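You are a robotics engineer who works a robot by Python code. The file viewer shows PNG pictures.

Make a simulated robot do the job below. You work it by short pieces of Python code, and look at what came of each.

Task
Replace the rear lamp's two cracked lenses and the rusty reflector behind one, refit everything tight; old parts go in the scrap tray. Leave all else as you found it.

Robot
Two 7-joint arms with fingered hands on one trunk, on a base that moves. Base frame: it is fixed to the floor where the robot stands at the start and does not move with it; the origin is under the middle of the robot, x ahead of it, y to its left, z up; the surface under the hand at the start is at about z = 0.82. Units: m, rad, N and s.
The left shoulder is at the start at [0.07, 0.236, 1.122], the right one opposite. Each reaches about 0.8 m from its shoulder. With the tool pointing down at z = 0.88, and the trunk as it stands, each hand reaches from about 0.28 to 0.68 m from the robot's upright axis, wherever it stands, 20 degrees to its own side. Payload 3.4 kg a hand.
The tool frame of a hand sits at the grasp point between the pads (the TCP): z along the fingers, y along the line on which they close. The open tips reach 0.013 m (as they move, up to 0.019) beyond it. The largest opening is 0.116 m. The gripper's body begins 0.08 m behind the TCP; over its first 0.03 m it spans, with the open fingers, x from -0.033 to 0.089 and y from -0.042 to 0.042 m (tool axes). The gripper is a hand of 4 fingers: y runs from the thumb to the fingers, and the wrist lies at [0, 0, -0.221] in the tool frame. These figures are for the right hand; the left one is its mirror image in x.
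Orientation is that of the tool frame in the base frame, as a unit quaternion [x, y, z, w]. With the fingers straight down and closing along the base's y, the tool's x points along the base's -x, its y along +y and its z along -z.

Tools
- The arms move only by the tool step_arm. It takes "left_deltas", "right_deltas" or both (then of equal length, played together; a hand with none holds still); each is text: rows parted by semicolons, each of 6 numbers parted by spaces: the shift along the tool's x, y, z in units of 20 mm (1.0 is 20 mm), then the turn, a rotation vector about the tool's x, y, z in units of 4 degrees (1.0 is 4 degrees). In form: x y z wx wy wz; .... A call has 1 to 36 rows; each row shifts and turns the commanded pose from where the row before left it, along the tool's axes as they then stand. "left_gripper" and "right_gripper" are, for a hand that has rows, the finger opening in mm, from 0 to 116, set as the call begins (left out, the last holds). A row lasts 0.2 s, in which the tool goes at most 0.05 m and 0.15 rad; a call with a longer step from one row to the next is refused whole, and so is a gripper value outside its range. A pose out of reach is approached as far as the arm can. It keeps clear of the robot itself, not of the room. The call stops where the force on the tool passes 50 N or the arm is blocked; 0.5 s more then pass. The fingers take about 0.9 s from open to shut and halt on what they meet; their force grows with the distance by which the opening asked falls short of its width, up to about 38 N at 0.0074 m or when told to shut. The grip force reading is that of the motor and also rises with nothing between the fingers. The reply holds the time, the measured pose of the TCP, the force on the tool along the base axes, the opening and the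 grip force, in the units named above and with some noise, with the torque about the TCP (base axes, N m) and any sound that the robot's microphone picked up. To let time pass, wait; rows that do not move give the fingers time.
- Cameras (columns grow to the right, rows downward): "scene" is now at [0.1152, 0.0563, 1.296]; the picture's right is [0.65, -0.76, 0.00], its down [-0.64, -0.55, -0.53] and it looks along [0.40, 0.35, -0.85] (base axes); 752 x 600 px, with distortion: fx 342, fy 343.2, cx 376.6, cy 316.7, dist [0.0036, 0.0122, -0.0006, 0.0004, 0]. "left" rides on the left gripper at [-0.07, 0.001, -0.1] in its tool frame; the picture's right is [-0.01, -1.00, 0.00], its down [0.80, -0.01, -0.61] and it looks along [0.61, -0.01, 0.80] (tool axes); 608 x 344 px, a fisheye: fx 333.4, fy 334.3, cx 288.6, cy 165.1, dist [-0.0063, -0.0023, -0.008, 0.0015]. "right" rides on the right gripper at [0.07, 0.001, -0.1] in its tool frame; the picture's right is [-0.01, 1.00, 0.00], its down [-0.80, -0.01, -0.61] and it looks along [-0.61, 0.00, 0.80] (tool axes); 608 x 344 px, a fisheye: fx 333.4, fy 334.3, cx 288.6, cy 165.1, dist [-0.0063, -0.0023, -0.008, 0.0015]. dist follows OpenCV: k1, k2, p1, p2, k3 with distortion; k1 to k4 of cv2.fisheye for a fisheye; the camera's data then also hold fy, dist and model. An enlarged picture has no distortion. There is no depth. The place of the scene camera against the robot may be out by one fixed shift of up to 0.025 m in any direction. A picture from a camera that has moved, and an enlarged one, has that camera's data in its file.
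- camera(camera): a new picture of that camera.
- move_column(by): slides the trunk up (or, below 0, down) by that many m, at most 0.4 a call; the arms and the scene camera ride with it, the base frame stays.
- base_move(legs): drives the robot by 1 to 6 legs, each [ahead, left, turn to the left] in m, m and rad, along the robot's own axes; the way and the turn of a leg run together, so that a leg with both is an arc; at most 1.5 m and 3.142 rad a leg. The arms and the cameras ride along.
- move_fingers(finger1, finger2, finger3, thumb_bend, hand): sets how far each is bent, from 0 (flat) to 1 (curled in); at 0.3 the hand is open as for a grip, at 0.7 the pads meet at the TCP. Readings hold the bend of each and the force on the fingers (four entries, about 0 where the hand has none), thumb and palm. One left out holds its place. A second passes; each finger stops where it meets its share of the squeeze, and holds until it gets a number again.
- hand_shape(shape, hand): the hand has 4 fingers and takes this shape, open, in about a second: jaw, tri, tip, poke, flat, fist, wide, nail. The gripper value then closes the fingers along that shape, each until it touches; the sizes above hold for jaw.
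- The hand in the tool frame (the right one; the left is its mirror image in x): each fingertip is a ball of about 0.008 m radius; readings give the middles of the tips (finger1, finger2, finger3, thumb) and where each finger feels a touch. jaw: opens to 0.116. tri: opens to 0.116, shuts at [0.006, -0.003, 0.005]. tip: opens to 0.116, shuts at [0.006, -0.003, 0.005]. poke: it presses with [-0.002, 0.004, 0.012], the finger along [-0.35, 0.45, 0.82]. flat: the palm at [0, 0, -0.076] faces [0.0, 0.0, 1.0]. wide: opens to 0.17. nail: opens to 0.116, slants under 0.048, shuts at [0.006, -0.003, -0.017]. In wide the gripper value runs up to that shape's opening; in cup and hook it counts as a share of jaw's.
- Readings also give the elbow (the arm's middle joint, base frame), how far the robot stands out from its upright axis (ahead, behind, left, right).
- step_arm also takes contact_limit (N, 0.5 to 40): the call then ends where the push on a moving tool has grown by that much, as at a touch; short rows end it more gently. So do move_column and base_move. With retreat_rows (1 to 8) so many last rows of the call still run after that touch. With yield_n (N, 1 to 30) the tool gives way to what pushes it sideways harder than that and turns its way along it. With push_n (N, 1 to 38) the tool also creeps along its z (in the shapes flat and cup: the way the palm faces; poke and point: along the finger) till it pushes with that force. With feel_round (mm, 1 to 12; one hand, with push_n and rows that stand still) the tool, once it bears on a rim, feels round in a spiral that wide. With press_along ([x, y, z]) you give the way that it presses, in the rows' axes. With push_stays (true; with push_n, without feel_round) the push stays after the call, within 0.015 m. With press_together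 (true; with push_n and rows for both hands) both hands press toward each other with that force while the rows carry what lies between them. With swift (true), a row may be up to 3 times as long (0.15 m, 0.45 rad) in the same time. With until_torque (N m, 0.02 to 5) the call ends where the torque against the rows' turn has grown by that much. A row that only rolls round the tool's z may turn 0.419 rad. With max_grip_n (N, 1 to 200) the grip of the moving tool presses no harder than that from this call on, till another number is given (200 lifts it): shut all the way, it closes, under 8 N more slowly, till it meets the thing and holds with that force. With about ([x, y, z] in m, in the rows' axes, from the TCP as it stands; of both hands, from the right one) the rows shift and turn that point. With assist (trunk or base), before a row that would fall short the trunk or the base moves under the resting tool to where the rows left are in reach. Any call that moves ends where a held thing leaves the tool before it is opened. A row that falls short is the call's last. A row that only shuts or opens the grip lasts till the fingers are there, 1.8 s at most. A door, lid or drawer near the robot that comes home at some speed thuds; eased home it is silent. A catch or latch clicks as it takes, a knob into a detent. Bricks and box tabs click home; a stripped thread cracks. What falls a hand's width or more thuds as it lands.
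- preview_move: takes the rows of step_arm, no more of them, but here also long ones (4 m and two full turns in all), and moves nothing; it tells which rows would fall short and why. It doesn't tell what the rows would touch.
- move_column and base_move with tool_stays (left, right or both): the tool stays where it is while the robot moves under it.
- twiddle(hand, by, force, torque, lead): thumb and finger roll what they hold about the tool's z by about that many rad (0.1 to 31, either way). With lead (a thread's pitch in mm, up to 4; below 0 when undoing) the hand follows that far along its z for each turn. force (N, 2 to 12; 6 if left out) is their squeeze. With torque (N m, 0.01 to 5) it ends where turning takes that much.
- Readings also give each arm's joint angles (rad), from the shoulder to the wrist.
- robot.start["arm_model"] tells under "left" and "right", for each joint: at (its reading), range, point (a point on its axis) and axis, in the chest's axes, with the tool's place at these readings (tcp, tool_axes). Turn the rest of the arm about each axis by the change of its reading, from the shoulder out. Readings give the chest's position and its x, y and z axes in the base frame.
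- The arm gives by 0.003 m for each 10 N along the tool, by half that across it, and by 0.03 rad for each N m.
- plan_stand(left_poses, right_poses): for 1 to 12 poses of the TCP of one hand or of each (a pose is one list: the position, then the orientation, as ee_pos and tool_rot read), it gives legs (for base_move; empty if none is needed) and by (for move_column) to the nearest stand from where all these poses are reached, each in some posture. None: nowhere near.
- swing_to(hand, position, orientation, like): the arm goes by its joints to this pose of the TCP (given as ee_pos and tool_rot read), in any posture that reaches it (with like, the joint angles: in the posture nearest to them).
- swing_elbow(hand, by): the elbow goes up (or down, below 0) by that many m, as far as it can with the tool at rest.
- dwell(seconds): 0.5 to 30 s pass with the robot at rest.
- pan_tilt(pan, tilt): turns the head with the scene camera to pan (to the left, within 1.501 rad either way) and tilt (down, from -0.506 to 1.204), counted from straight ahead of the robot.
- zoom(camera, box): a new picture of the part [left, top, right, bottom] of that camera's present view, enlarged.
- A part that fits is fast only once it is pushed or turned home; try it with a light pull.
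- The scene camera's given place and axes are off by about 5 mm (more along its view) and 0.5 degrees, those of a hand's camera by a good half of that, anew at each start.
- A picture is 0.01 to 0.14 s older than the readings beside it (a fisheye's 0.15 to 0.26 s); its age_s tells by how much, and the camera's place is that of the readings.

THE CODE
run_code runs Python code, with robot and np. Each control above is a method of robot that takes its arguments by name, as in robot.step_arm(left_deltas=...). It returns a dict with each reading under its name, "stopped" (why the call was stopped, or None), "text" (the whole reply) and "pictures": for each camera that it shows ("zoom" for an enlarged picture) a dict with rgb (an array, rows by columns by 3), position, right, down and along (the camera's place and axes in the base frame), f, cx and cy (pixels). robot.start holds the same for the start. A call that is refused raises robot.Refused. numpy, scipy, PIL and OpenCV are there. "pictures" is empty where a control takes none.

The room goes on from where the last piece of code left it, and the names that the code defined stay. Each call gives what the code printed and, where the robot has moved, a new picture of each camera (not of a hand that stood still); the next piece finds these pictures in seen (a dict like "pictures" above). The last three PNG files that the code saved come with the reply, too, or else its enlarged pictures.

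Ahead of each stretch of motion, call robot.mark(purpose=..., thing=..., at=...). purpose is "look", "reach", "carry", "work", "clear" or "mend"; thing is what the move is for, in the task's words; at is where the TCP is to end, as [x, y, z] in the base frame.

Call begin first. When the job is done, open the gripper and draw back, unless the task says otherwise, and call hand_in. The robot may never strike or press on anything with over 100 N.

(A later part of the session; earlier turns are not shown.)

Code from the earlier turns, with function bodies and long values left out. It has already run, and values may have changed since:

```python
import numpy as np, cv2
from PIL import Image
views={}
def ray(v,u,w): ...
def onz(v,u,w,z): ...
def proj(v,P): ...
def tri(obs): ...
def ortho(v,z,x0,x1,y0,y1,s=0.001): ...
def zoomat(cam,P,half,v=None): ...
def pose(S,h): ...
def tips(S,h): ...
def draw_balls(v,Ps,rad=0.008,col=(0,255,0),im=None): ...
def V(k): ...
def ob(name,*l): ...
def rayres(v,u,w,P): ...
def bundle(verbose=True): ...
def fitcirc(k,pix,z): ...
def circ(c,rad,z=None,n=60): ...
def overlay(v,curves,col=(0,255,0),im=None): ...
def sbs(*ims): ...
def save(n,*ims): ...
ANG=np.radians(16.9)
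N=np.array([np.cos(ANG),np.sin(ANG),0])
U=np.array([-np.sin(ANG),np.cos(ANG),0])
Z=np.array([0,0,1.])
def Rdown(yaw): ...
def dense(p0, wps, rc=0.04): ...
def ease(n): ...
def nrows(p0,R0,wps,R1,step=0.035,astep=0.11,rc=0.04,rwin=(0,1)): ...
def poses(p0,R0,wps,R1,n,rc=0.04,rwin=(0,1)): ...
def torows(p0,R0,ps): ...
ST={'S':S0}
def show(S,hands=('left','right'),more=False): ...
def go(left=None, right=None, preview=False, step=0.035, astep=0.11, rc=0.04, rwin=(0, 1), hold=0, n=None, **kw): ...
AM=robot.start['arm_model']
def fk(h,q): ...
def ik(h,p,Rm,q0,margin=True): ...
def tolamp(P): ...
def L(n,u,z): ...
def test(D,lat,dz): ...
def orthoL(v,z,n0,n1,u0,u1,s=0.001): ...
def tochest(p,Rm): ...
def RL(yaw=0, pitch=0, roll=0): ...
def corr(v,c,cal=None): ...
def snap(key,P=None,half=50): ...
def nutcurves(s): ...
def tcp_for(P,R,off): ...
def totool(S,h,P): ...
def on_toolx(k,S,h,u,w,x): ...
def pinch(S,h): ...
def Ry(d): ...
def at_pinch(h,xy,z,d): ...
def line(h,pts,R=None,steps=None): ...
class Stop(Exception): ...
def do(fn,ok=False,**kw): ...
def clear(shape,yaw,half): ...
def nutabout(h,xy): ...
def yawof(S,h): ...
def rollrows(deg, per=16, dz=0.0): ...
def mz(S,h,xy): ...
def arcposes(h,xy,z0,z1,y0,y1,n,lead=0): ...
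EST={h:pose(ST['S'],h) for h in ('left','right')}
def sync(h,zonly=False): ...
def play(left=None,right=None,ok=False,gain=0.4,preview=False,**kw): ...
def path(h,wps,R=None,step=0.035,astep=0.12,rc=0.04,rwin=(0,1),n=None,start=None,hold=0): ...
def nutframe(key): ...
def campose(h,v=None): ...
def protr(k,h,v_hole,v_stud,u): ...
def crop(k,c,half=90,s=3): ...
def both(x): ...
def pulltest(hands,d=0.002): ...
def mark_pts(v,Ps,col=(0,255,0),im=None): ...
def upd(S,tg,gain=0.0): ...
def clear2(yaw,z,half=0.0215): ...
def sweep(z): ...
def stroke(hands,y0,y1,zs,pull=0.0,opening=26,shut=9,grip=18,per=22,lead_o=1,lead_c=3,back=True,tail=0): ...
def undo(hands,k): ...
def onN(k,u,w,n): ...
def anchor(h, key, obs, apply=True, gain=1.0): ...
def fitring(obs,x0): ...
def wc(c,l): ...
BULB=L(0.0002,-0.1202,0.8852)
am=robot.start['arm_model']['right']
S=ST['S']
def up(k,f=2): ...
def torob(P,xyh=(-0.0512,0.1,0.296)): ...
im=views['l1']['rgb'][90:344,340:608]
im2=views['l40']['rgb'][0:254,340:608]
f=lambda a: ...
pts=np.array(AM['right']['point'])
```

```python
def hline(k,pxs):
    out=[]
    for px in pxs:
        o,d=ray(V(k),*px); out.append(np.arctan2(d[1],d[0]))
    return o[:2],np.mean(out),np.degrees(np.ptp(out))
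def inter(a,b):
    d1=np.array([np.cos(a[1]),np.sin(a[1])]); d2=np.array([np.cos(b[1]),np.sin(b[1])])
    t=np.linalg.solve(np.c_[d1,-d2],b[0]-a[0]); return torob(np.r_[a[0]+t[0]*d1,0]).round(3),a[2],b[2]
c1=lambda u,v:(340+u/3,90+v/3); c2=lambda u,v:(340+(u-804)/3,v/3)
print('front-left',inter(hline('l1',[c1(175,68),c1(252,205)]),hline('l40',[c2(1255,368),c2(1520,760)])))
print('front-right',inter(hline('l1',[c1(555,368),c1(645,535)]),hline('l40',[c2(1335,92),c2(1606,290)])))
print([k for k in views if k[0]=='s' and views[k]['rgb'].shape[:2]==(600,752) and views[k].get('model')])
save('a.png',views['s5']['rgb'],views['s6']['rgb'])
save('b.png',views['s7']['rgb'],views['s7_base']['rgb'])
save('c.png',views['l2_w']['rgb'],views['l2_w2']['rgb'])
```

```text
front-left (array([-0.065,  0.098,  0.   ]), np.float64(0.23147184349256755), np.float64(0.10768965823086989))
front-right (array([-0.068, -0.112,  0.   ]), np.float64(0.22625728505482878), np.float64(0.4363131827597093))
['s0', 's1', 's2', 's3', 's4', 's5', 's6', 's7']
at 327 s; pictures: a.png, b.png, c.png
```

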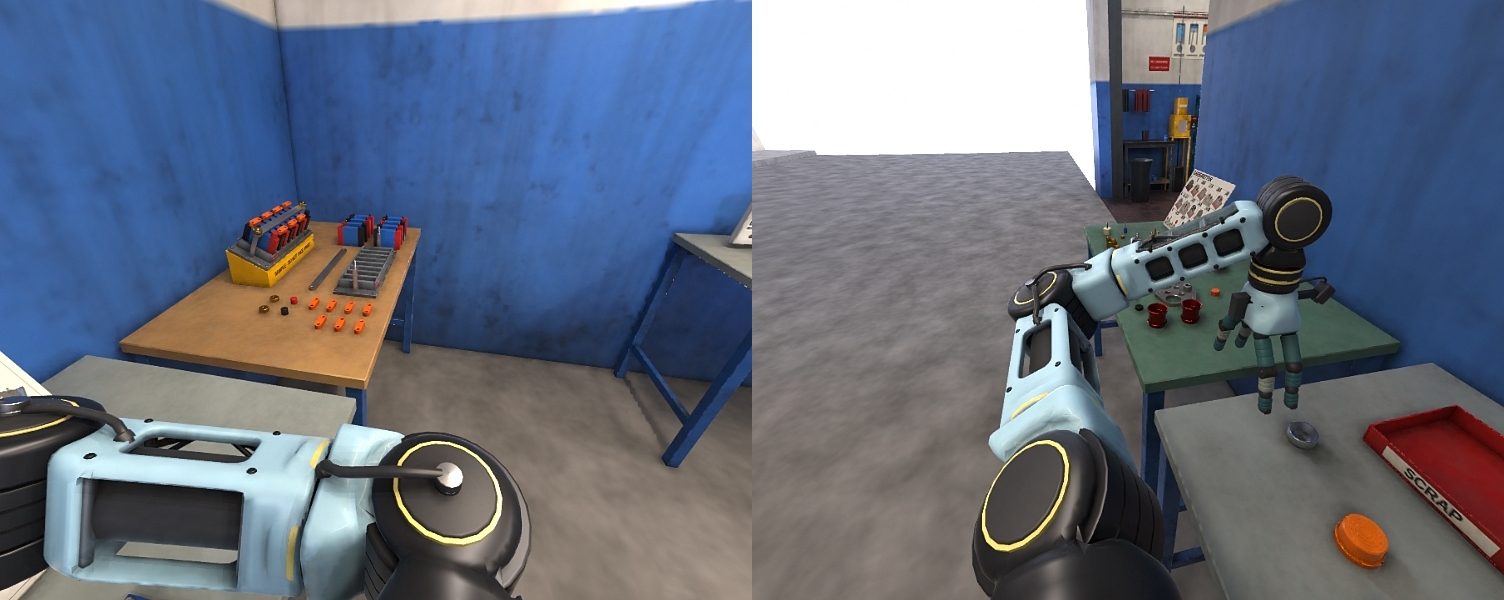

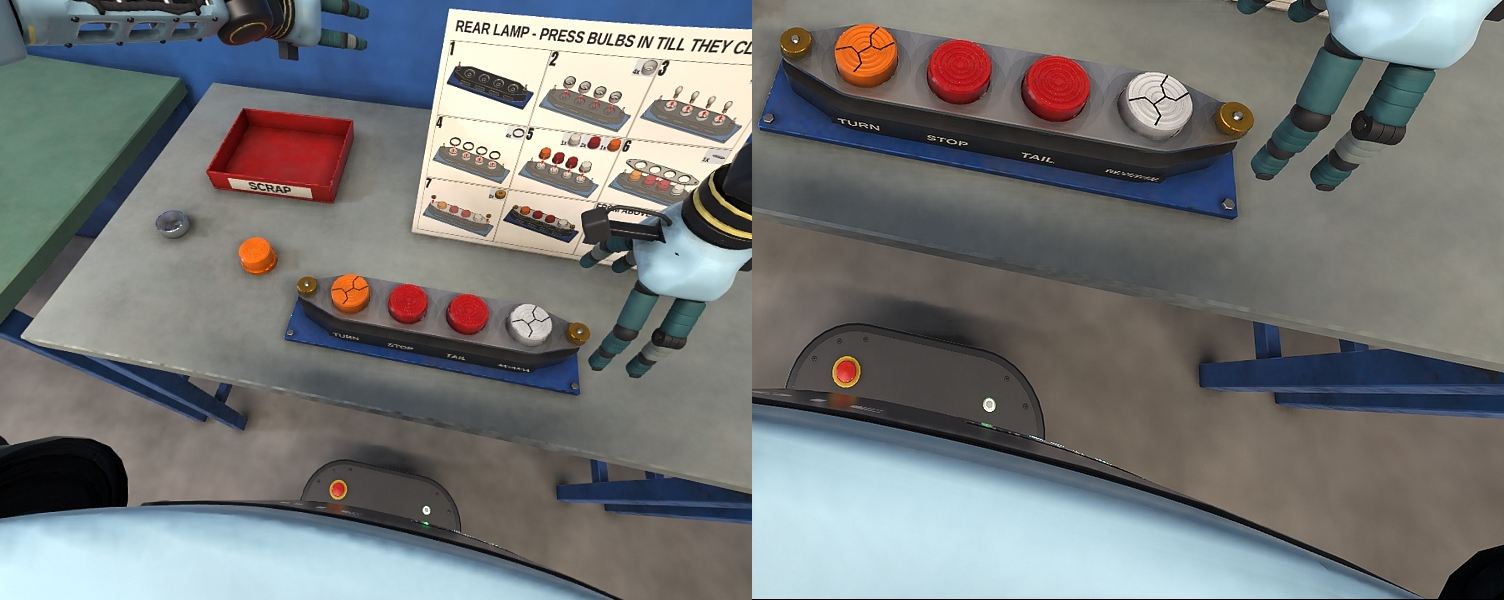

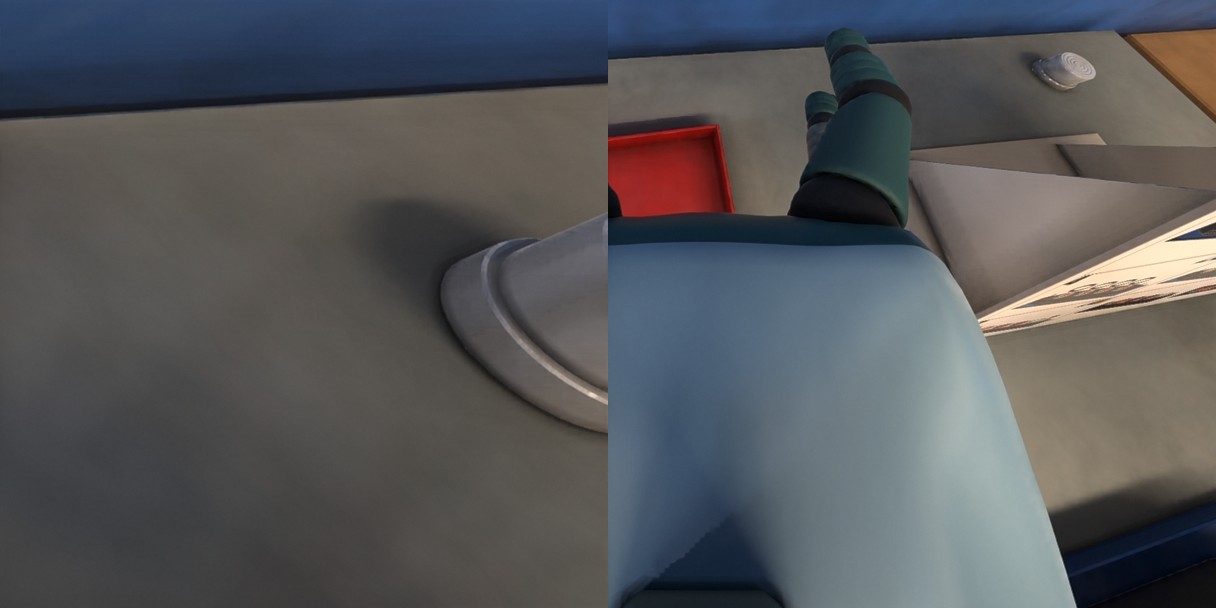

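```python
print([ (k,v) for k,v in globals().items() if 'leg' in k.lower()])
# easel model (lamp frame): board as point cloud
bs=np.linspace(0,1,25); us=np.linspace(-0.365,0.057,30)
EAS=np.array([[0.19+0.156*s,u,0.823+0.257*s] for s in bs for u in us])
def segd(P,a,b):
    t=np.clip((P-a)@(b-a)/np.dot(b-a,b-a),0,1); return np.linalg.norm(P-(a+t[:,None]*(b-a)),axis=1).min()
def clear(n0,u0,h,zc,W,sw):
    h=np.radians(h); sh=np.array([n0+0.069*np.cos(h)+0.237*np.sin(h),u0+0.069*np.sin(h)-0.237*np.cos(h),zc])
    d=np.linalg.norm(W-sh)
    if d>0.579: return None
    a=(0.275**2-0.305**2+d*d)/(2*d); r=np.sqrt(0.275**2-a*a); e=(W-sh)/d
    out=np.cross(e,[0,0,1]); out/=np.linalg.norm(out); upv=np.cross(out,e)
    E=sh+a*e+r*(np.cos(np.radians(sw))*out+np.sin(np.radians(sw))*upv)
    return round(d,3),round(segd(EAS,E,W),3)
W=np.array([0.481,-0.379,0.847+0.2214])
for n0,u0,h in [(-0.17,-0.28,20),(-0.17,-0.28,15),(-0.17,-0.26,20),(-0.16,-0.29,25),(-0.17,-0.29,30),(-0.18,-0.27,10),(-0.2,-0.28,20)]:
    for zc in (1.122,1.22):
        print(n0,u0,h,zc,[clear(n0,u0,h,zc,W,sw) for sw in (-45,-20,0,20,45)])
# base outline from the scene picture
v=snap('s47')
vz=robot.zoom(camera='scene',box=[280,400,752,560])['pictures']['zoom']; vz['hd']=0.296; views['s47_b']=vz
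save('a.png',vz['rgb'])
```

```text
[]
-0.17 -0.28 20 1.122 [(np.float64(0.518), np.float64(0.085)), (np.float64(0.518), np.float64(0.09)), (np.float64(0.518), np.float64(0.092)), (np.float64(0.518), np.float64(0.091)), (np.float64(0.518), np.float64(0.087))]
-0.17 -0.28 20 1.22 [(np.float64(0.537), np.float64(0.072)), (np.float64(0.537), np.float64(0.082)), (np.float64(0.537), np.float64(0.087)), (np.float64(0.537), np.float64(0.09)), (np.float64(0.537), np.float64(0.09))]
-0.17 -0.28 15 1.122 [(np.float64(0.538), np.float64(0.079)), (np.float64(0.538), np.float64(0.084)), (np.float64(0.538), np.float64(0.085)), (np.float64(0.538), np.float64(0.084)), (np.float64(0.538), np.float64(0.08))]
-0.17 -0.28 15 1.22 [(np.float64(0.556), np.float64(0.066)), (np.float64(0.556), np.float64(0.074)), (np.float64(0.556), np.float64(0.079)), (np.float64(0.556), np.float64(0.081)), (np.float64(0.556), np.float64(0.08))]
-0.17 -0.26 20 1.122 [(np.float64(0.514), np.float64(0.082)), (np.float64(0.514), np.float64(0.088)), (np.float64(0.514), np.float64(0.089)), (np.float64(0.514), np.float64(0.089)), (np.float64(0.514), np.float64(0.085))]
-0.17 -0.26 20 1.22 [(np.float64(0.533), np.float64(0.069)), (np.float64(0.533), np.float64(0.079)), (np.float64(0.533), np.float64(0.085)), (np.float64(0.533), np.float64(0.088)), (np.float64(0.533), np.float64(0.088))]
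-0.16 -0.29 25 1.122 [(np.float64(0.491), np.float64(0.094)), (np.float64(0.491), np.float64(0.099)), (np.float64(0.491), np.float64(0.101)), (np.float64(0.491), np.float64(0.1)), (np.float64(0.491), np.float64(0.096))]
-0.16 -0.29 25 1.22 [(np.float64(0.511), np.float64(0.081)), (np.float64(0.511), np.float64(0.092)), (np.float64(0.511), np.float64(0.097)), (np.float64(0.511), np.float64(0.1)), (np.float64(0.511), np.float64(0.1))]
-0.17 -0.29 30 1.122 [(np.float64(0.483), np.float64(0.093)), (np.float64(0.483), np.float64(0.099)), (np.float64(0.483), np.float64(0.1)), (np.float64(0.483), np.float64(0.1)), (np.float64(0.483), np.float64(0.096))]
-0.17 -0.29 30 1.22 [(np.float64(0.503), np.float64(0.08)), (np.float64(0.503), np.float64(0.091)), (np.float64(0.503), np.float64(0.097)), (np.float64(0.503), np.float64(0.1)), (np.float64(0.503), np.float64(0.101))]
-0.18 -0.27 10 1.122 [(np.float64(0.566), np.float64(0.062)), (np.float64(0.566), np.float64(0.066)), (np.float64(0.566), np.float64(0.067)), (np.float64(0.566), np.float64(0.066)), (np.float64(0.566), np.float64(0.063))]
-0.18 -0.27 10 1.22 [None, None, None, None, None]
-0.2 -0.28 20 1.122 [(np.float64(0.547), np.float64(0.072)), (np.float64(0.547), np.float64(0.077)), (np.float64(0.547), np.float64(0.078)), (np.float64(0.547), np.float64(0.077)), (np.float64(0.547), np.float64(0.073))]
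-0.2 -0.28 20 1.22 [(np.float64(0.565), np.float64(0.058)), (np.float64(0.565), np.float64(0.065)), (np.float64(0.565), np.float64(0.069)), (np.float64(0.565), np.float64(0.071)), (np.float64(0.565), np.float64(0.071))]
at 327 s; pictures: a.png
```

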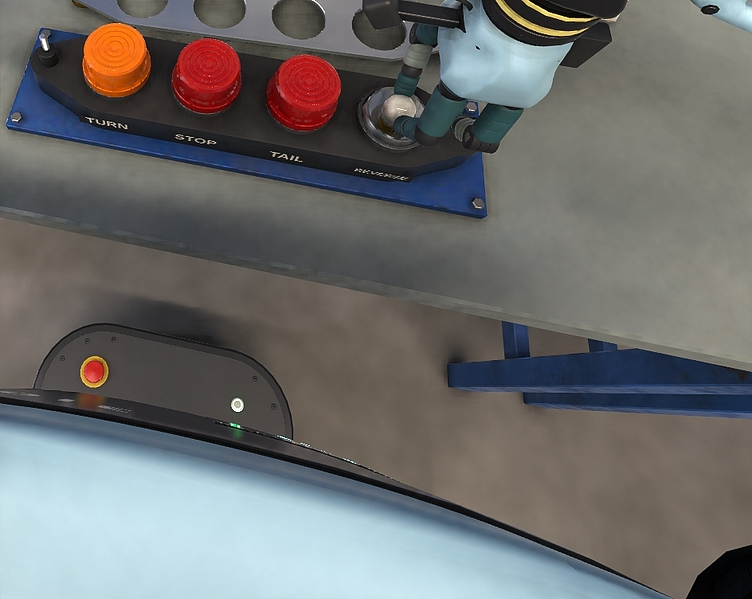

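```python
v=V('s47_b')
out=[(35,388),(45,360),(70,333),(105,323),(170,333),(235,352),(268,372),(287,405),(293,440)]
for z in (0.1,0.15,0.2,0.25,0.3):
    print(z,[torob(onz(v,u,w,z))[:2].round(3).tolist() for u,w in out])
print('leg foot',[tolamp(onz(v,u,w,0)) for u,w in [(448,364),(447,385)]],'next',[tolamp(onz(v,u,w,0)) for u,w in [(524,394),(524,403)]])
print('bench edge',[tolamp(onz(v,u,w,0.8215)) for u,w in [(10,212),(380,292),(700,358)]])
print(robot.start['robot x, y, heading'], robot.start['stands out'])
```

```text
0.1 [[0.087, 0.239], [0.137, 0.234], [0.193, 0.199], [0.224, 0.136], [0.232, 0.005], [0.223, -0.126], [0.201, -0.193], [0.152, -0.233], [0.098, -0.249]]
0.15 [[0.089, 0.23], [0.136, 0.225], [0.19, 0.192], [0.22, 0.131], [0.227, 0.005], [0.219, -0.12], [0.198, -0.184], [0.151, -0.223], [0.1, -0.238]]
0.2 [[0.091, 0.22], [0.136, 0.216], [0.188, 0.184], [0.217, 0.126], [0.223, 0.006], [0.215, -0.114], [0.195, -0.175], [0.151, -0.213], [0.101, -0.227]]
0.25 [[0.092, 0.211], [0.136, 0.207], [0.185, 0.176], [0.213, 0.121], [0.219, 0.006], [0.211, -0.108], [0.192, -0.167], [0.15, -0.202], [0.103, -0.216]]
0.3 [[0.094, 0.201], [0.136, 0.197], [0.183, 0.168], [0.209, 0.115], [0.215, 0.007], [0.208, -0.102], [0.189, -0.158], [0.149, -0.192], [0.104, -0.205]]
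leg foot [array([-0.0733, -0.5557,  0.    ]), array([-0.1139, -0.5519,  0.    ])] next [array([-0.0996, -0.7063,  0.    ]), array([-0.1164, -0.7046,  0.    ])]
bench edge [array([-0.1303,  0.1879,  0.8215]), array([-0.1342, -0.1279,  0.8215]), array([-0.1349, -0.3709,  0.8215])]
[0.0016, 0.0006, 0.004] [0.518, 0.263, 0.57, 0.296]
at 327 s; pictures: none, as the robot has not moved
```

```python
import linecache
p,R=EST['right']
RPRE=L(0.002,-0.407,0.96)
robot.mark(purpose='clear',thing='bulb',at=list(p+Z*0.04))
ps=[(p-Z*0.0008,R),(p-Z*0.0008,R),(p,R)]+path('right',[p+Z*0.04],R,step=0.016)
S=play(right=ps,right_gripper=36)
vs=snap('s48_w',L(0,-0.125,0.885),40); vb=snap('r44_b',BULB,70)
robot.mark(purpose='reach',thing='new white lens',at=list(L(0.481,-0.379,0.847)))
ps=path('right',[L(0,-0.17,0.955),RPRE],Ry(58),step=0.04,rc=0.03)
assert play(right=ps,preview=True)
S=play(right=ps,right_gripper=64)
show(S,more=True)
vs=snap('s49_w',L(0,-0.125,0.885),40)
save('a.png',vs['rgb'],views['s19_w']['rgb'])
save('b.png',vb['rgb'],views['r25_b']['rgb'])
```

```text
11 every row is in reach
t 332.4 stopped: None
left p [0.1845 0.4634 0.9796] yaw 16.7 z [-0.006 -0.001] F [-0.1, -0.1, 0.5] M [0.0, 0.0, -0.01] w 0.0501 g 0.0 ff [0.0, 0.1, 0.0, 0.0, 0.1, 0.0]
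  tips [[-0.019, 0.0322, 0.0038], [0.0189, 0.033, 0.0046], [0.0202, -0.0336, 0.0055], [-0.0193, -0.0332, 0.0042]] q [1.658, 1.422, -1.363, 2.342, 1.789, -1.777, 0.939] elbow [-0.067, 0.6181, 1.1348]
right p [ 0.4282 -0.2034  0.9613] yaw 74.8 z [ 0.002 -0.002] F [-0.7, 0.8, -0.7] M [0.01, 0.0, -0.02] w 0.063 g 0.1 ff [0.0, 0.0, 0.0, 0.1, 0.0, 0.1]
  tips [[0.0185, 0.0405, 0.0042], [-0.0191, 0.0399, 0.0055], [-0.0192, -0.0397, 0.0044], [0.0194, -0.04, 0.0042]] q [1.393, 1.632, -1.208, 2.0, 1.656, -1.735, -0.632] elbow [0.1748, -0.368, 1.1311]
  * right joints allow a turn about the tool's z of [3.491, -2.269]
  * stops so far 2, the hardest at 65 N
at 332 s; pictures: scene, right, a.png, b.png
```

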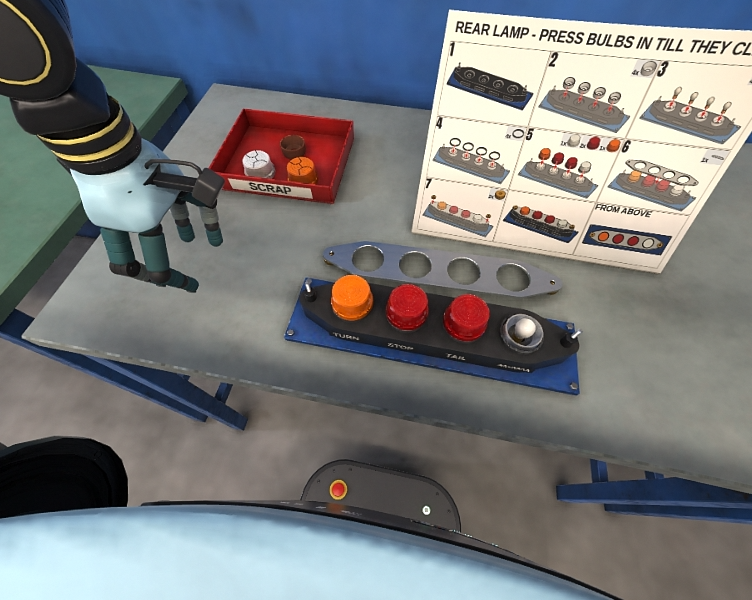

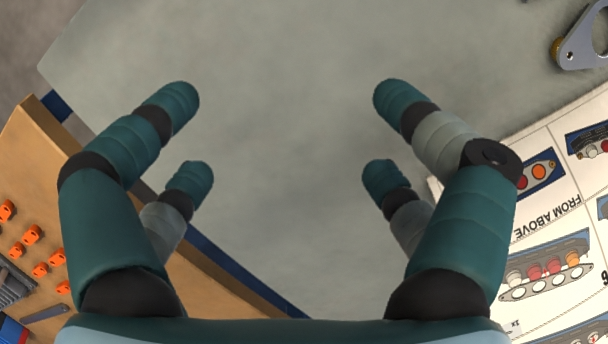

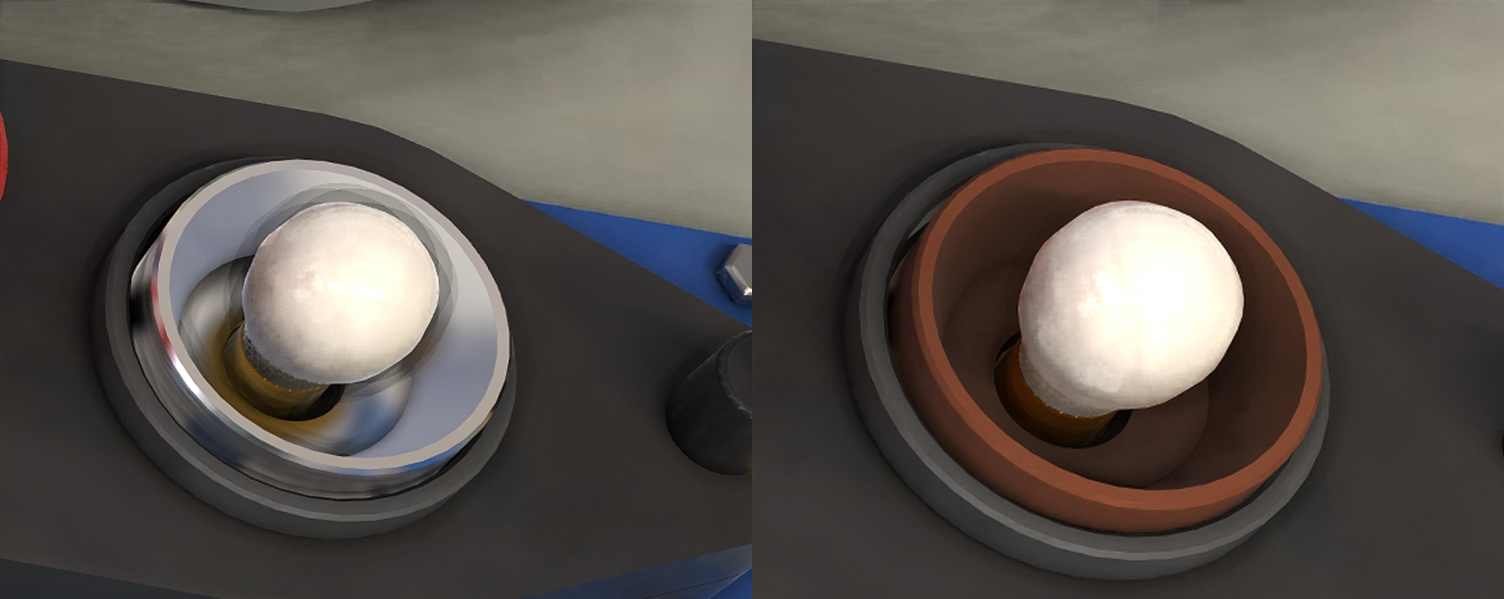

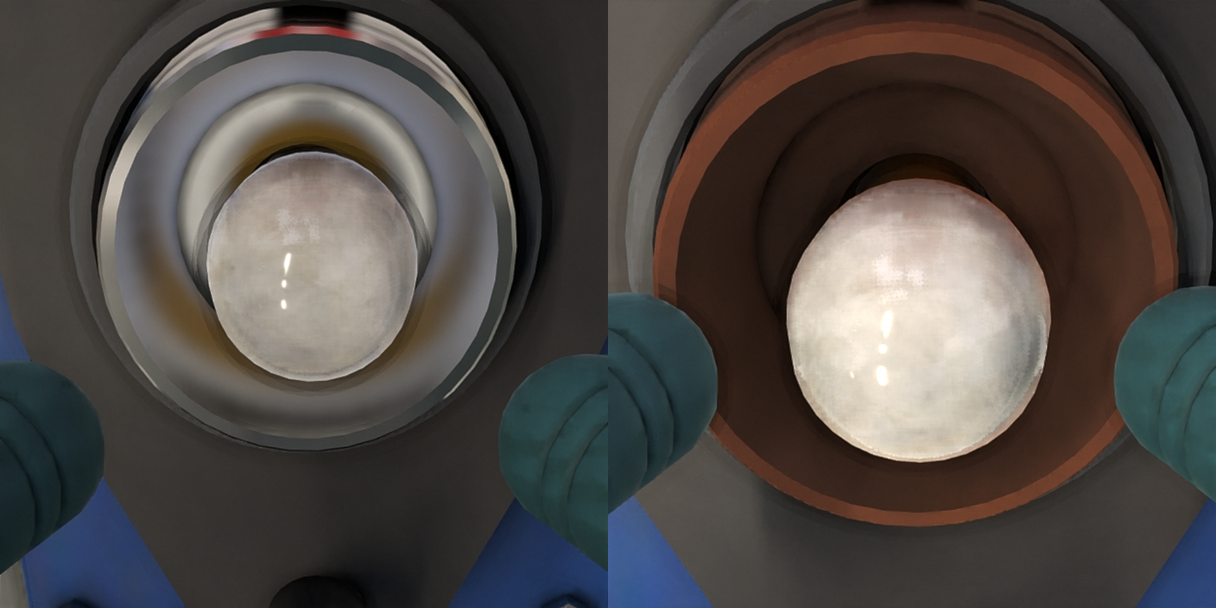

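```python
snap('s50_home')
HOME=np.array([-0.0512,0.100,0.296])
def arcleg(frm,to):
    th=to[2]-frm[2]; d=np.array(to[:2])-np.array(frm[:2]); a=frm[2]+th/2
    c,s=np.cos(a),np.sin(a); k=1/np.sinc(th/2/np.pi)
    return [float(k*(c*d[0]+s*d[1])),float(k*(-s*d[0]+c*d[1])),float(th)]
T=np.r_[L(-0.178,-0.27,0)[:2],ANG+np.radians(22)]
leg=arcleg(HOME,T); print(leg)
robot.mark(purpose='reach',thing='new white lens',at=list(L(0.33,-0.53,0.96)))
S=do('base_move',legs=[leg],ok=True)
show(S,more=True); xyh=S['robot x, y, heading']; print(xyh,tolamp(np.r_[xyh[:2],0]),np.degrees(xyh[2]-ANG))
sync('left'); sync('right')
print(tolamp(EST['right'][0]),tolamp(EST['left'][0]),tolamp(np.array(S['right_elbow'])))
```

```text
[0.13248008617638898, -0.32638951839780106, 0.38293307902579415]
t 334.8 stopped: None
left p [0.2973 0.3008 0.9799] yaw 38.8 z [-0.004 -0.   ] F [-0.3, 0.0, 0.5] M [0.02, -0.05, -0.02] w 0.0501 g 0.1 ff [0.0, 0.0, 0.0, 0.0, 0.0, 0.0]
  tips [[-0.019, 0.0322, 0.0038], [0.0189, 0.033, 0.0046], [0.0202, -0.0336, 0.0055], [-0.0193, -0.0332, 0.0042]] q [1.658, 1.422, -1.363, 2.342, 1.789, -1.777, 0.939] elbow [0.0073, 0.3463, 1.1366]
right p [ 0.7736 -0.2261  0.9624] yaw 96.8 z [ 0.002 -0.004] F [0.6, -0.3, -0.2] M [0.02, -0.04, -0.01] w 0.063 g 0.0 ff [0.0, 0.0, 0.1, 0.1, 0.0, 0.0]
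  tips [[0.0185, 0.0405, 0.0042], [-0.0191, 0.0399, 0.0055], [-0.0192, -0.0397, 0.0044], [0.0194, -0.04, 0.0042]] q [1.393, 1.634, -1.208, 2.0, 1.655, -1.735, -0.632] elbow [0.6045, -0.4706, 1.1303]
  * stops so far 2, the hardest at 65 N
[0.2131, -0.1293, 0.682] [-0.1831 -0.273   0.    ] 22.175721627922147
[ 0.3251 -0.5286  0.9624] [0.0225 0.114  0.9799] [ 0.0922 -0.7134  1.1303]
at 335 s; pictures: scene, right, left
```

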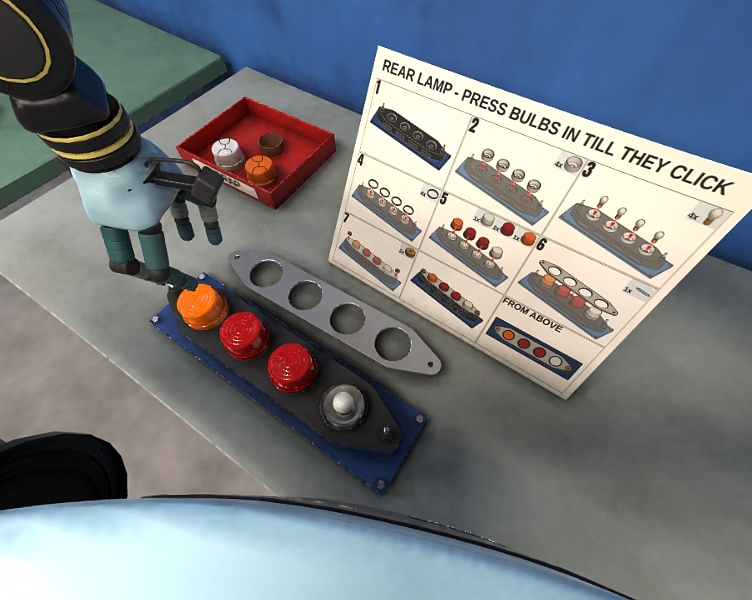

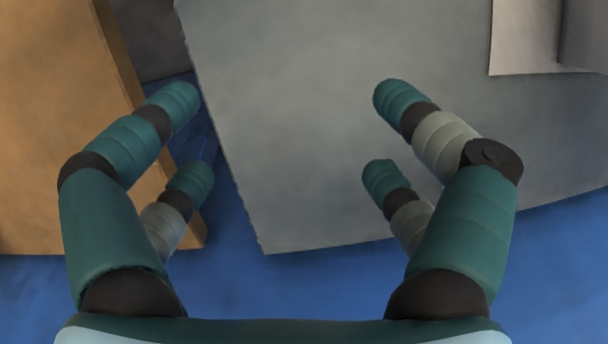

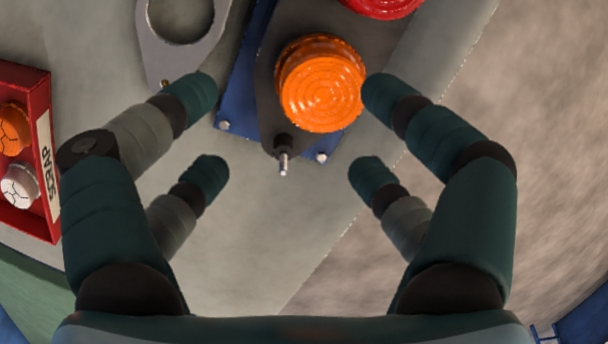

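```python
v=snap('s51'); r=snap('r45')
WL=L(0.481,-0.379,0.854)
cs=[circ(WL,0.0255),circ(WL,0.0295,z=0.8215)]
save('a.png',np.array(Image.fromarray(overlay(r,cs)).resize((1216,688),Image.LANCZOS)))
cs2=[circ(L(0,u,0.9053),0.0255) for u in (0.12,0.04,-0.04)]+[circ(L(0,-0.12,0.88),0.025),np.array([L(0.19,0.057,0.823),L(0.346,0.057,1.08),L(0.346,-0.365,1.08),L(0.19,-0.365,0.823),L(0.19,0.057,0.823)])]
vz=snap('s51_z',L(0,0,0.88),150)
save('b.png',overlay(v,cs2),overlay(vz,cs2))
print('plate corner',tolamp(onz(r,489,74,0.825)),'bench corner',tolamp(onz(r,266,254,0.8215)),tolamp(onz(r,560,200,0.8215)))
```

```text
plate corner [ 0.3708 -0.3628  0.825 ] bench corner [ 0.5643 -0.6014  0.8215] [ 0.5633 -0.2011  0.8215]
at 335 s; pictures: a.png, b.png
```

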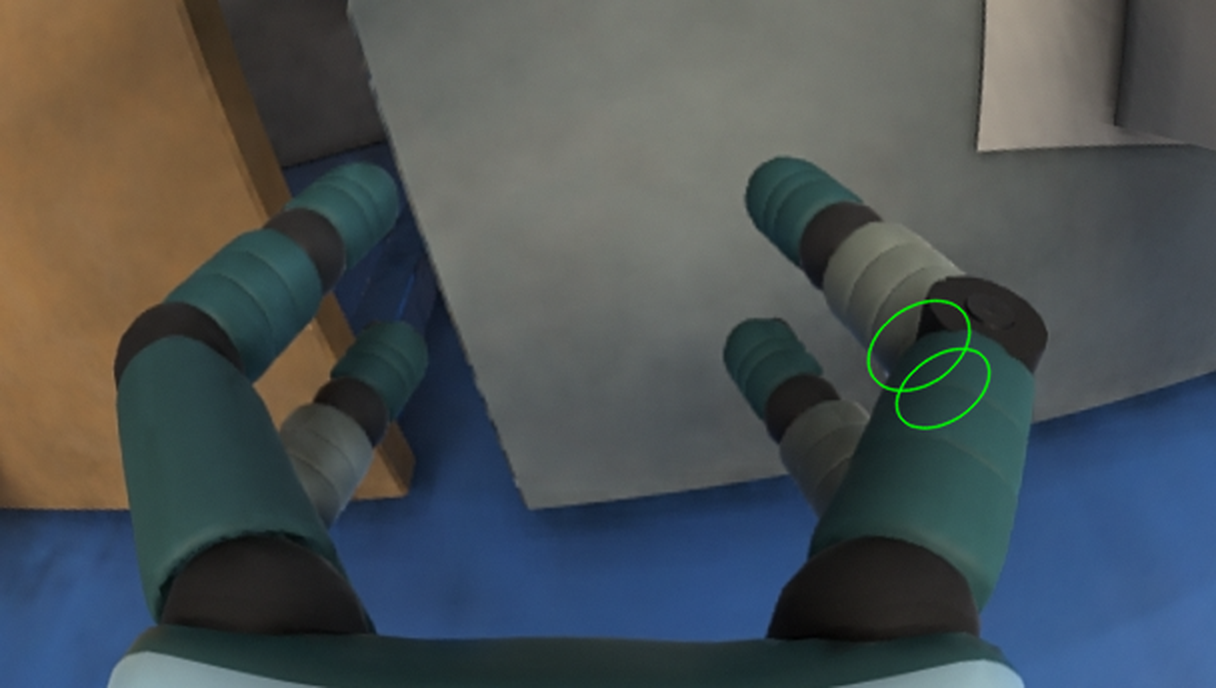

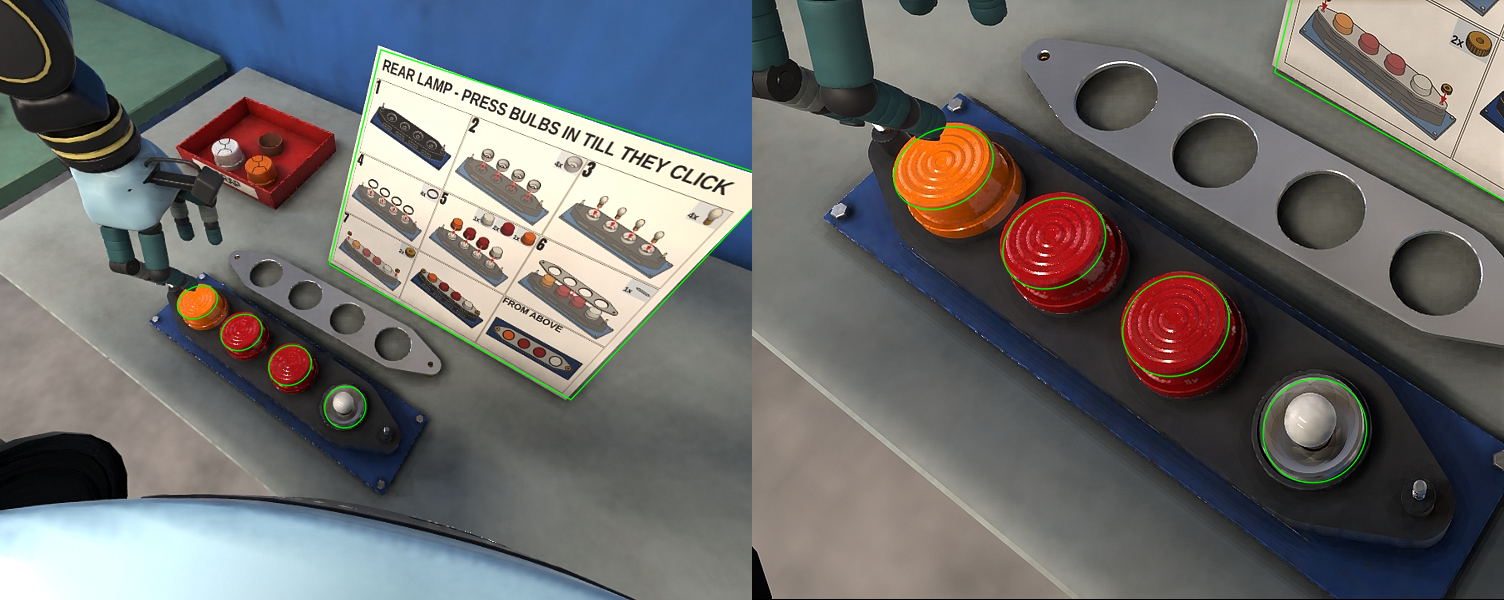

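```python
RG=Ry(80)
ps=path('right',[L(0.44,-0.51,0.945),L(0.468,-0.435,0.915)],RG,step=0.03,rc=0.05)
assert play(right=ps,preview=True)
S=play(right=ps)
show(S,('right',),more=True); print(tolamp(np.array(S['right_elbow'])),S['chest position'])
r=snap('r46')
save('a.png',np.array(Image.fromarray(overlay(r,cs)).resize((1216,688),Image.LANCZOS)))
```

```text
9 every row is in reach
t 337.0 stopped: None
right p [ 0.8834 -0.0949  0.9123] yaw 96.9 z [-0.002 -0.   ] F [0.5, 0.2, 0.6] M [-0.01, -0.01, 0.01] w 0.063 g 0.0 ff [0.1, 0.0, 0.0, 0.0, 0.0, 0.1]
  tips [[0.0185, 0.0405, 0.0042], [-0.0191, 0.0399, 0.0055], [-0.0192, -0.0397, 0.0044], [0.0194, -0.04, 0.0042]] q [1.375, 0.997, -1.248, 1.302, 1.426, -1.695, -0.728] elbow [0.6857, -0.3247, 1.1025]
  * right joints allow a turn about the tool's z of [3.665, -2.269]
  * stops so far 2, the hardest at 65 N
[ 0.2123 -0.5974  1.1025] [0.2181, -0.1281, 1.1255]
at 337 s; pictures: scene, right, a.png
```

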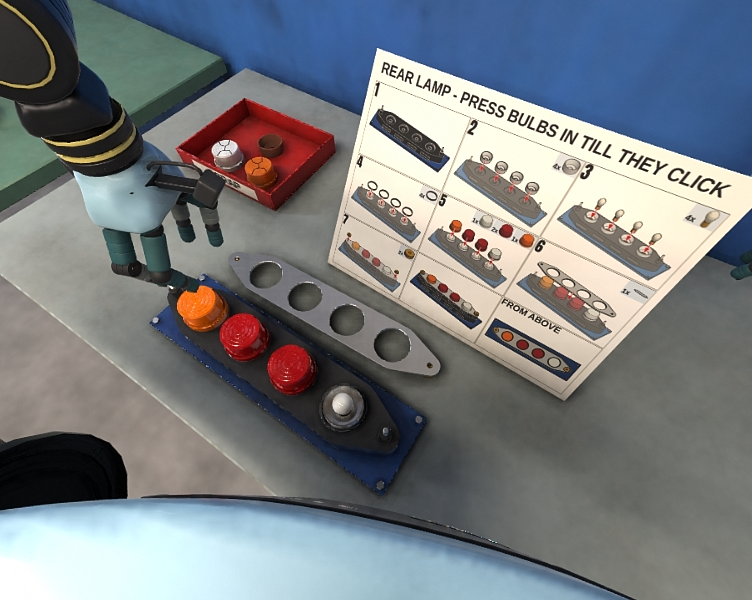

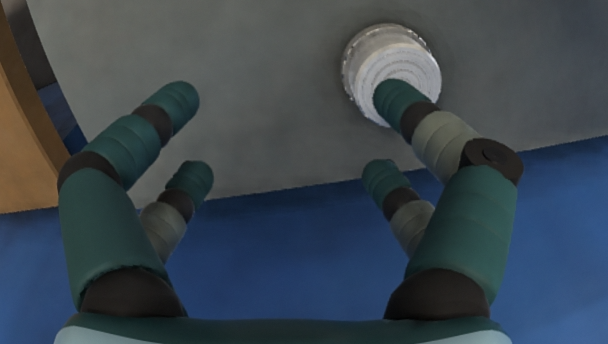

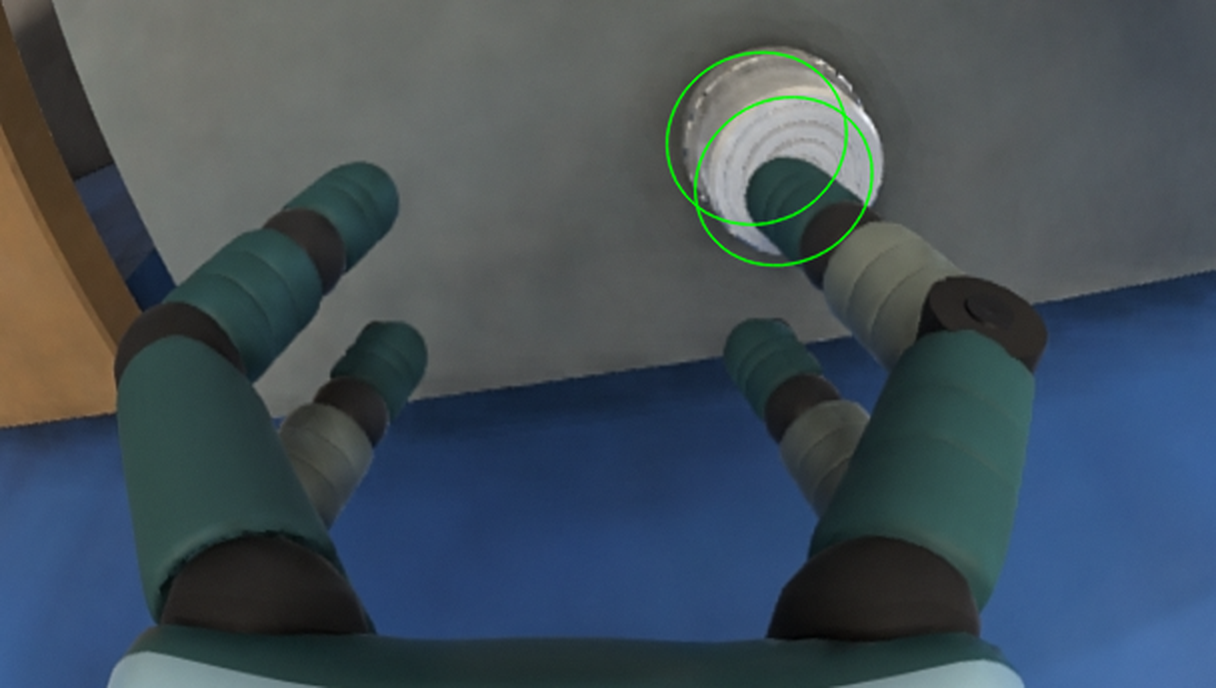

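```python
r=snap('r46_z',WL-Z*0.012,65)
save('a.png',r['rgb'],overlay(r,cs))
```

```text
at 337 s; pictures: a.png
```

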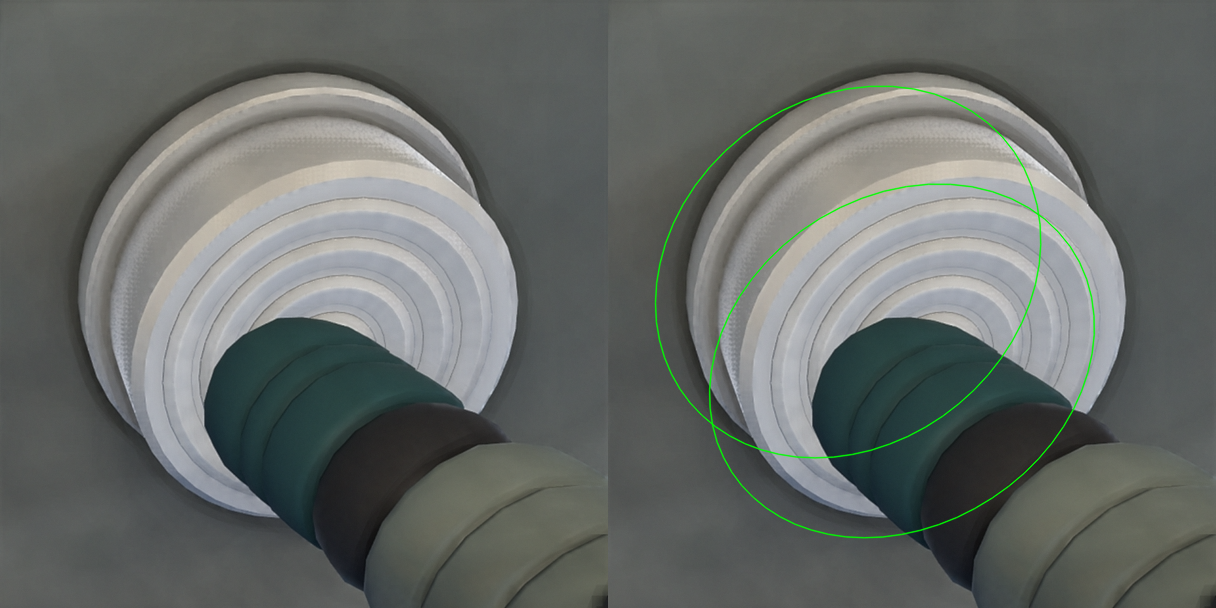

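```python
top=[(131,385),(150,300),(195,230),(270,177),(340,160),(420,170),(485,207),(517,290),(500,375),(160,470),(230,514)]
bot=[(79,290),(100,200),(160,125),(240,82),(320,72),(400,92),(100,380)]
for z in (0.851,0.853,0.855): 
    c=fitcirc('r46_z',top,z); print(z,tolamp(np.r_[c[0],z]),c[1:])
for z in (0.8215,0.8235):
    c=fitcirc('r46_z',bot,z); print(z,tolamp(np.r_[c[0],z]),c[1:])
print('cam-based tcp',tolamp(campose('right',views['r46'])[0]),tolamp(campose('right',views['r46_z'])[0]),'EST',tolamp(EST['right'][0]))
xyh=ST['S']['robot x, y, heading']; a=tolamp(np.r_[xyh[:2],0])
print([clear(a[0],a[1],np.degrees(xyh[2]-ANG),1.123,np.array([0.477,-0.374,1.068]),sw) for sw in (-45,-20,0,20)])
```

```text
0.851 [ 0.4802 -0.3743  0.851 ] (np.float64(0.0259), 0.0003)
0.853 [ 0.4792 -0.3749  0.853 ] (np.float64(0.0256), 0.0003)
0.855 [ 0.4783 -0.3754  0.855 ] (np.float64(0.0253), 0.0003)
0.8215 [ 0.4801 -0.3739  0.8215] (np.float64(0.0298), 0.0002)
0.8235 [ 0.4793 -0.3744  0.8235] (np.float64(0.0295), 0.0002)
cam-based tcp [ 0.4679 -0.4344  0.913 ] [ 0.4679 -0.4344  0.913 ] EST [ 0.4681 -0.435   0.9139]
[(np.float64(0.518), np.float64(0.077)), (np.float64(0.518), np.float64(0.083)), (np.float64(0.518), np.float64(0.084)), (np.float64(0.518), np.float64(0.083))]
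at 337 s; pictures: none, as the robot has not moved
```

```python
WL=L(0.4794,-0.3748,0.8533)
robot.mark(purpose='reach',thing='new white lens',at=list(WL-Z*0.0068))
ps=path('right',[WL+Z*0.036-0.004*U,WL+Z*0.014],RG,step=0.02,rc=0.02,hold=1)
assert play(right=ps,preview=True)
S=play(right=ps,right_gripper=60)
show(S,('right',),more=True); print(tolamp(np.array(S['right_elbow'])),S['chest position'])
r=snap('r47_z',WL-Z*0.008,95)
cs=[circ(WL,0.0255),circ(WL,0.0295,z=0.8225)]
save('a.png',r['rgb'],overlay(r,cs))
print('cam-based tcp',tolamp(campose('right',views['r47_z'])[0]),'EST',tolamp(EST['right'][0]))
```

```text
7 every row is in reach
t 338.8 stopped: None
right p [ 0.8783 -0.0342  0.8682] yaw 96.9 z [0. 0.] F [0.1, 0.3, -0.7] M [0.01, 0.01, -0.02] w 0.0589 g 0.0 ff [0.0, 0.1, 0.0, 0.1, 0.1, 0.0]
  tips [[0.0197, 0.0381, 0.0043], [-0.0194, 0.0379, 0.005], [-0.019, -0.0375, 0.0057], [0.0195, -0.0378, 0.0049]] q [1.323, 0.812, -1.271, 1.171, 1.368, -1.613, -0.677] elbow [0.6929, -0.2767, 1.082]
  * right joints allow a turn about the tool's z of [3.665, -2.269]
  * stops so far 2, the hardest at 65 N
[ 0.2332 -0.5535  1.082 ] [0.2181, -0.128, 1.1255]
cam-based tcp [ 0.479  -0.3752  0.8694] EST [ 0.4801 -0.375   0.8677]
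at 339 s; pictures: scene, right, a.png
```

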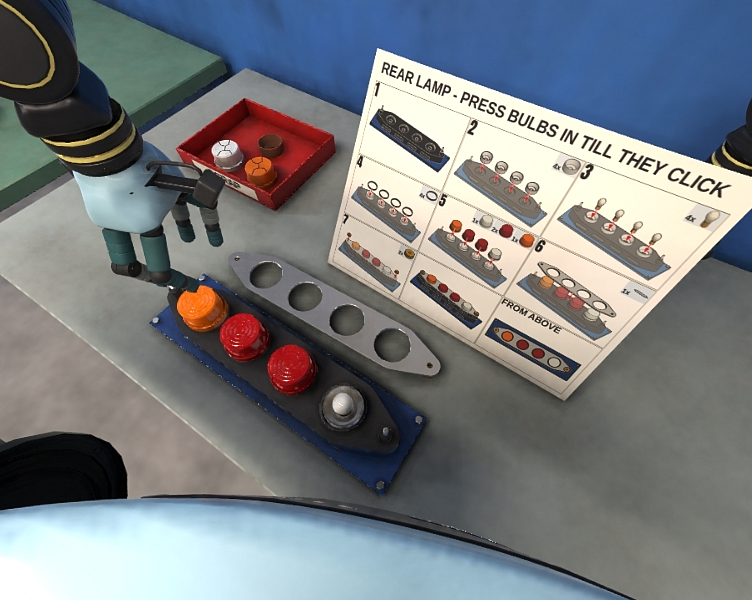

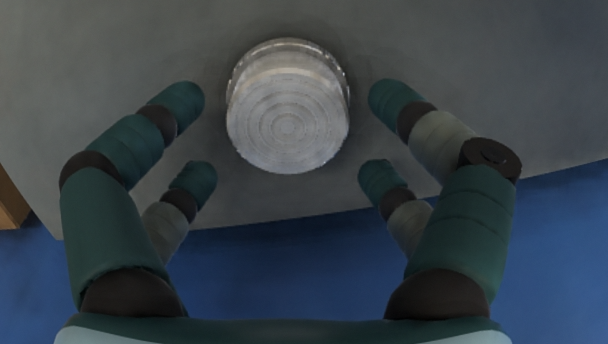

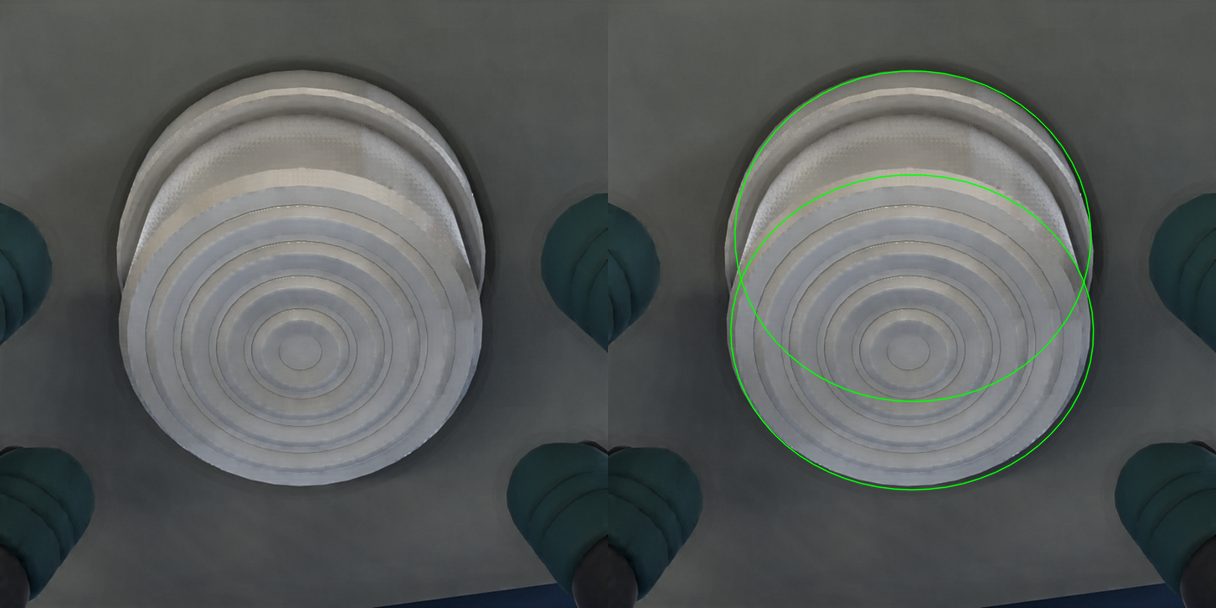

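```python
p=EST['right'][0].copy(); p=p-0.0003*N+0.0004*U; p[2]=0.8455
S=play(right=path('right',[p],RG,step=0.01),contact_limit=5)
S=play(right=[EST['right']]*4,right_gripper=20,max_grip_n=7,gain=0)
show(S,('right',),more=True)
r=snap('r48_z',WL-Z*0.008,110); snap('r48_raw')
save('a.png',r['rgb'],overlay(r,cs))
save('b.png',views['r48_raw']['rgb'],views['l26_raw']['rgb'])
print('cam-based tcp',tolamp(campose('right',views['r48_z'])[0]),'EST',tolamp(EST['right'][0]))
```

```text
t 341.8 stopped: None
right p [ 0.877  -0.0339  0.8451] yaw 96.9 z [0. 0.] F [-0.2, -0.9, -0.1] M [0.05, 0.03, -0.02] w 0.0361 g 6.7 ff [4.6, 5.9, 5.1, 0.0, 5.2, 0.0]
  tips [[0.0193, 0.0254, 0.0036], [-0.0184, 0.0263, 0.0035], [-0.0191, -0.0262, 0.0039], [0.0192, -0.0247, 0.0042]] q [1.283, 0.798, -1.274, 1.152, 1.354, -1.567, -0.682] elbow [0.6903, -0.2748, 1.0698]
  * left_mean force [-0.16, -0.08, -0.04]
  * right_mean force [0.13, -0.14, 0.22]
  * right_touch [[0.0151, 0.0204, 0.0028], [-0.0148, 0.021, 0.0044], [-0.0146, -0.0203, 0.0046], [0.0157, -0.0204, 0.0034]]
  * right joints allow a turn about the tool's z of [3.665, -2.269]
  * stops so far 2, the hardest at 65 N
cam-based tcp [ 0.4799 -0.3739  0.8461] EST [ 0.4802 -0.3746  0.8456]
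at 342 s; pictures: scene, right, a.png, b.png
```

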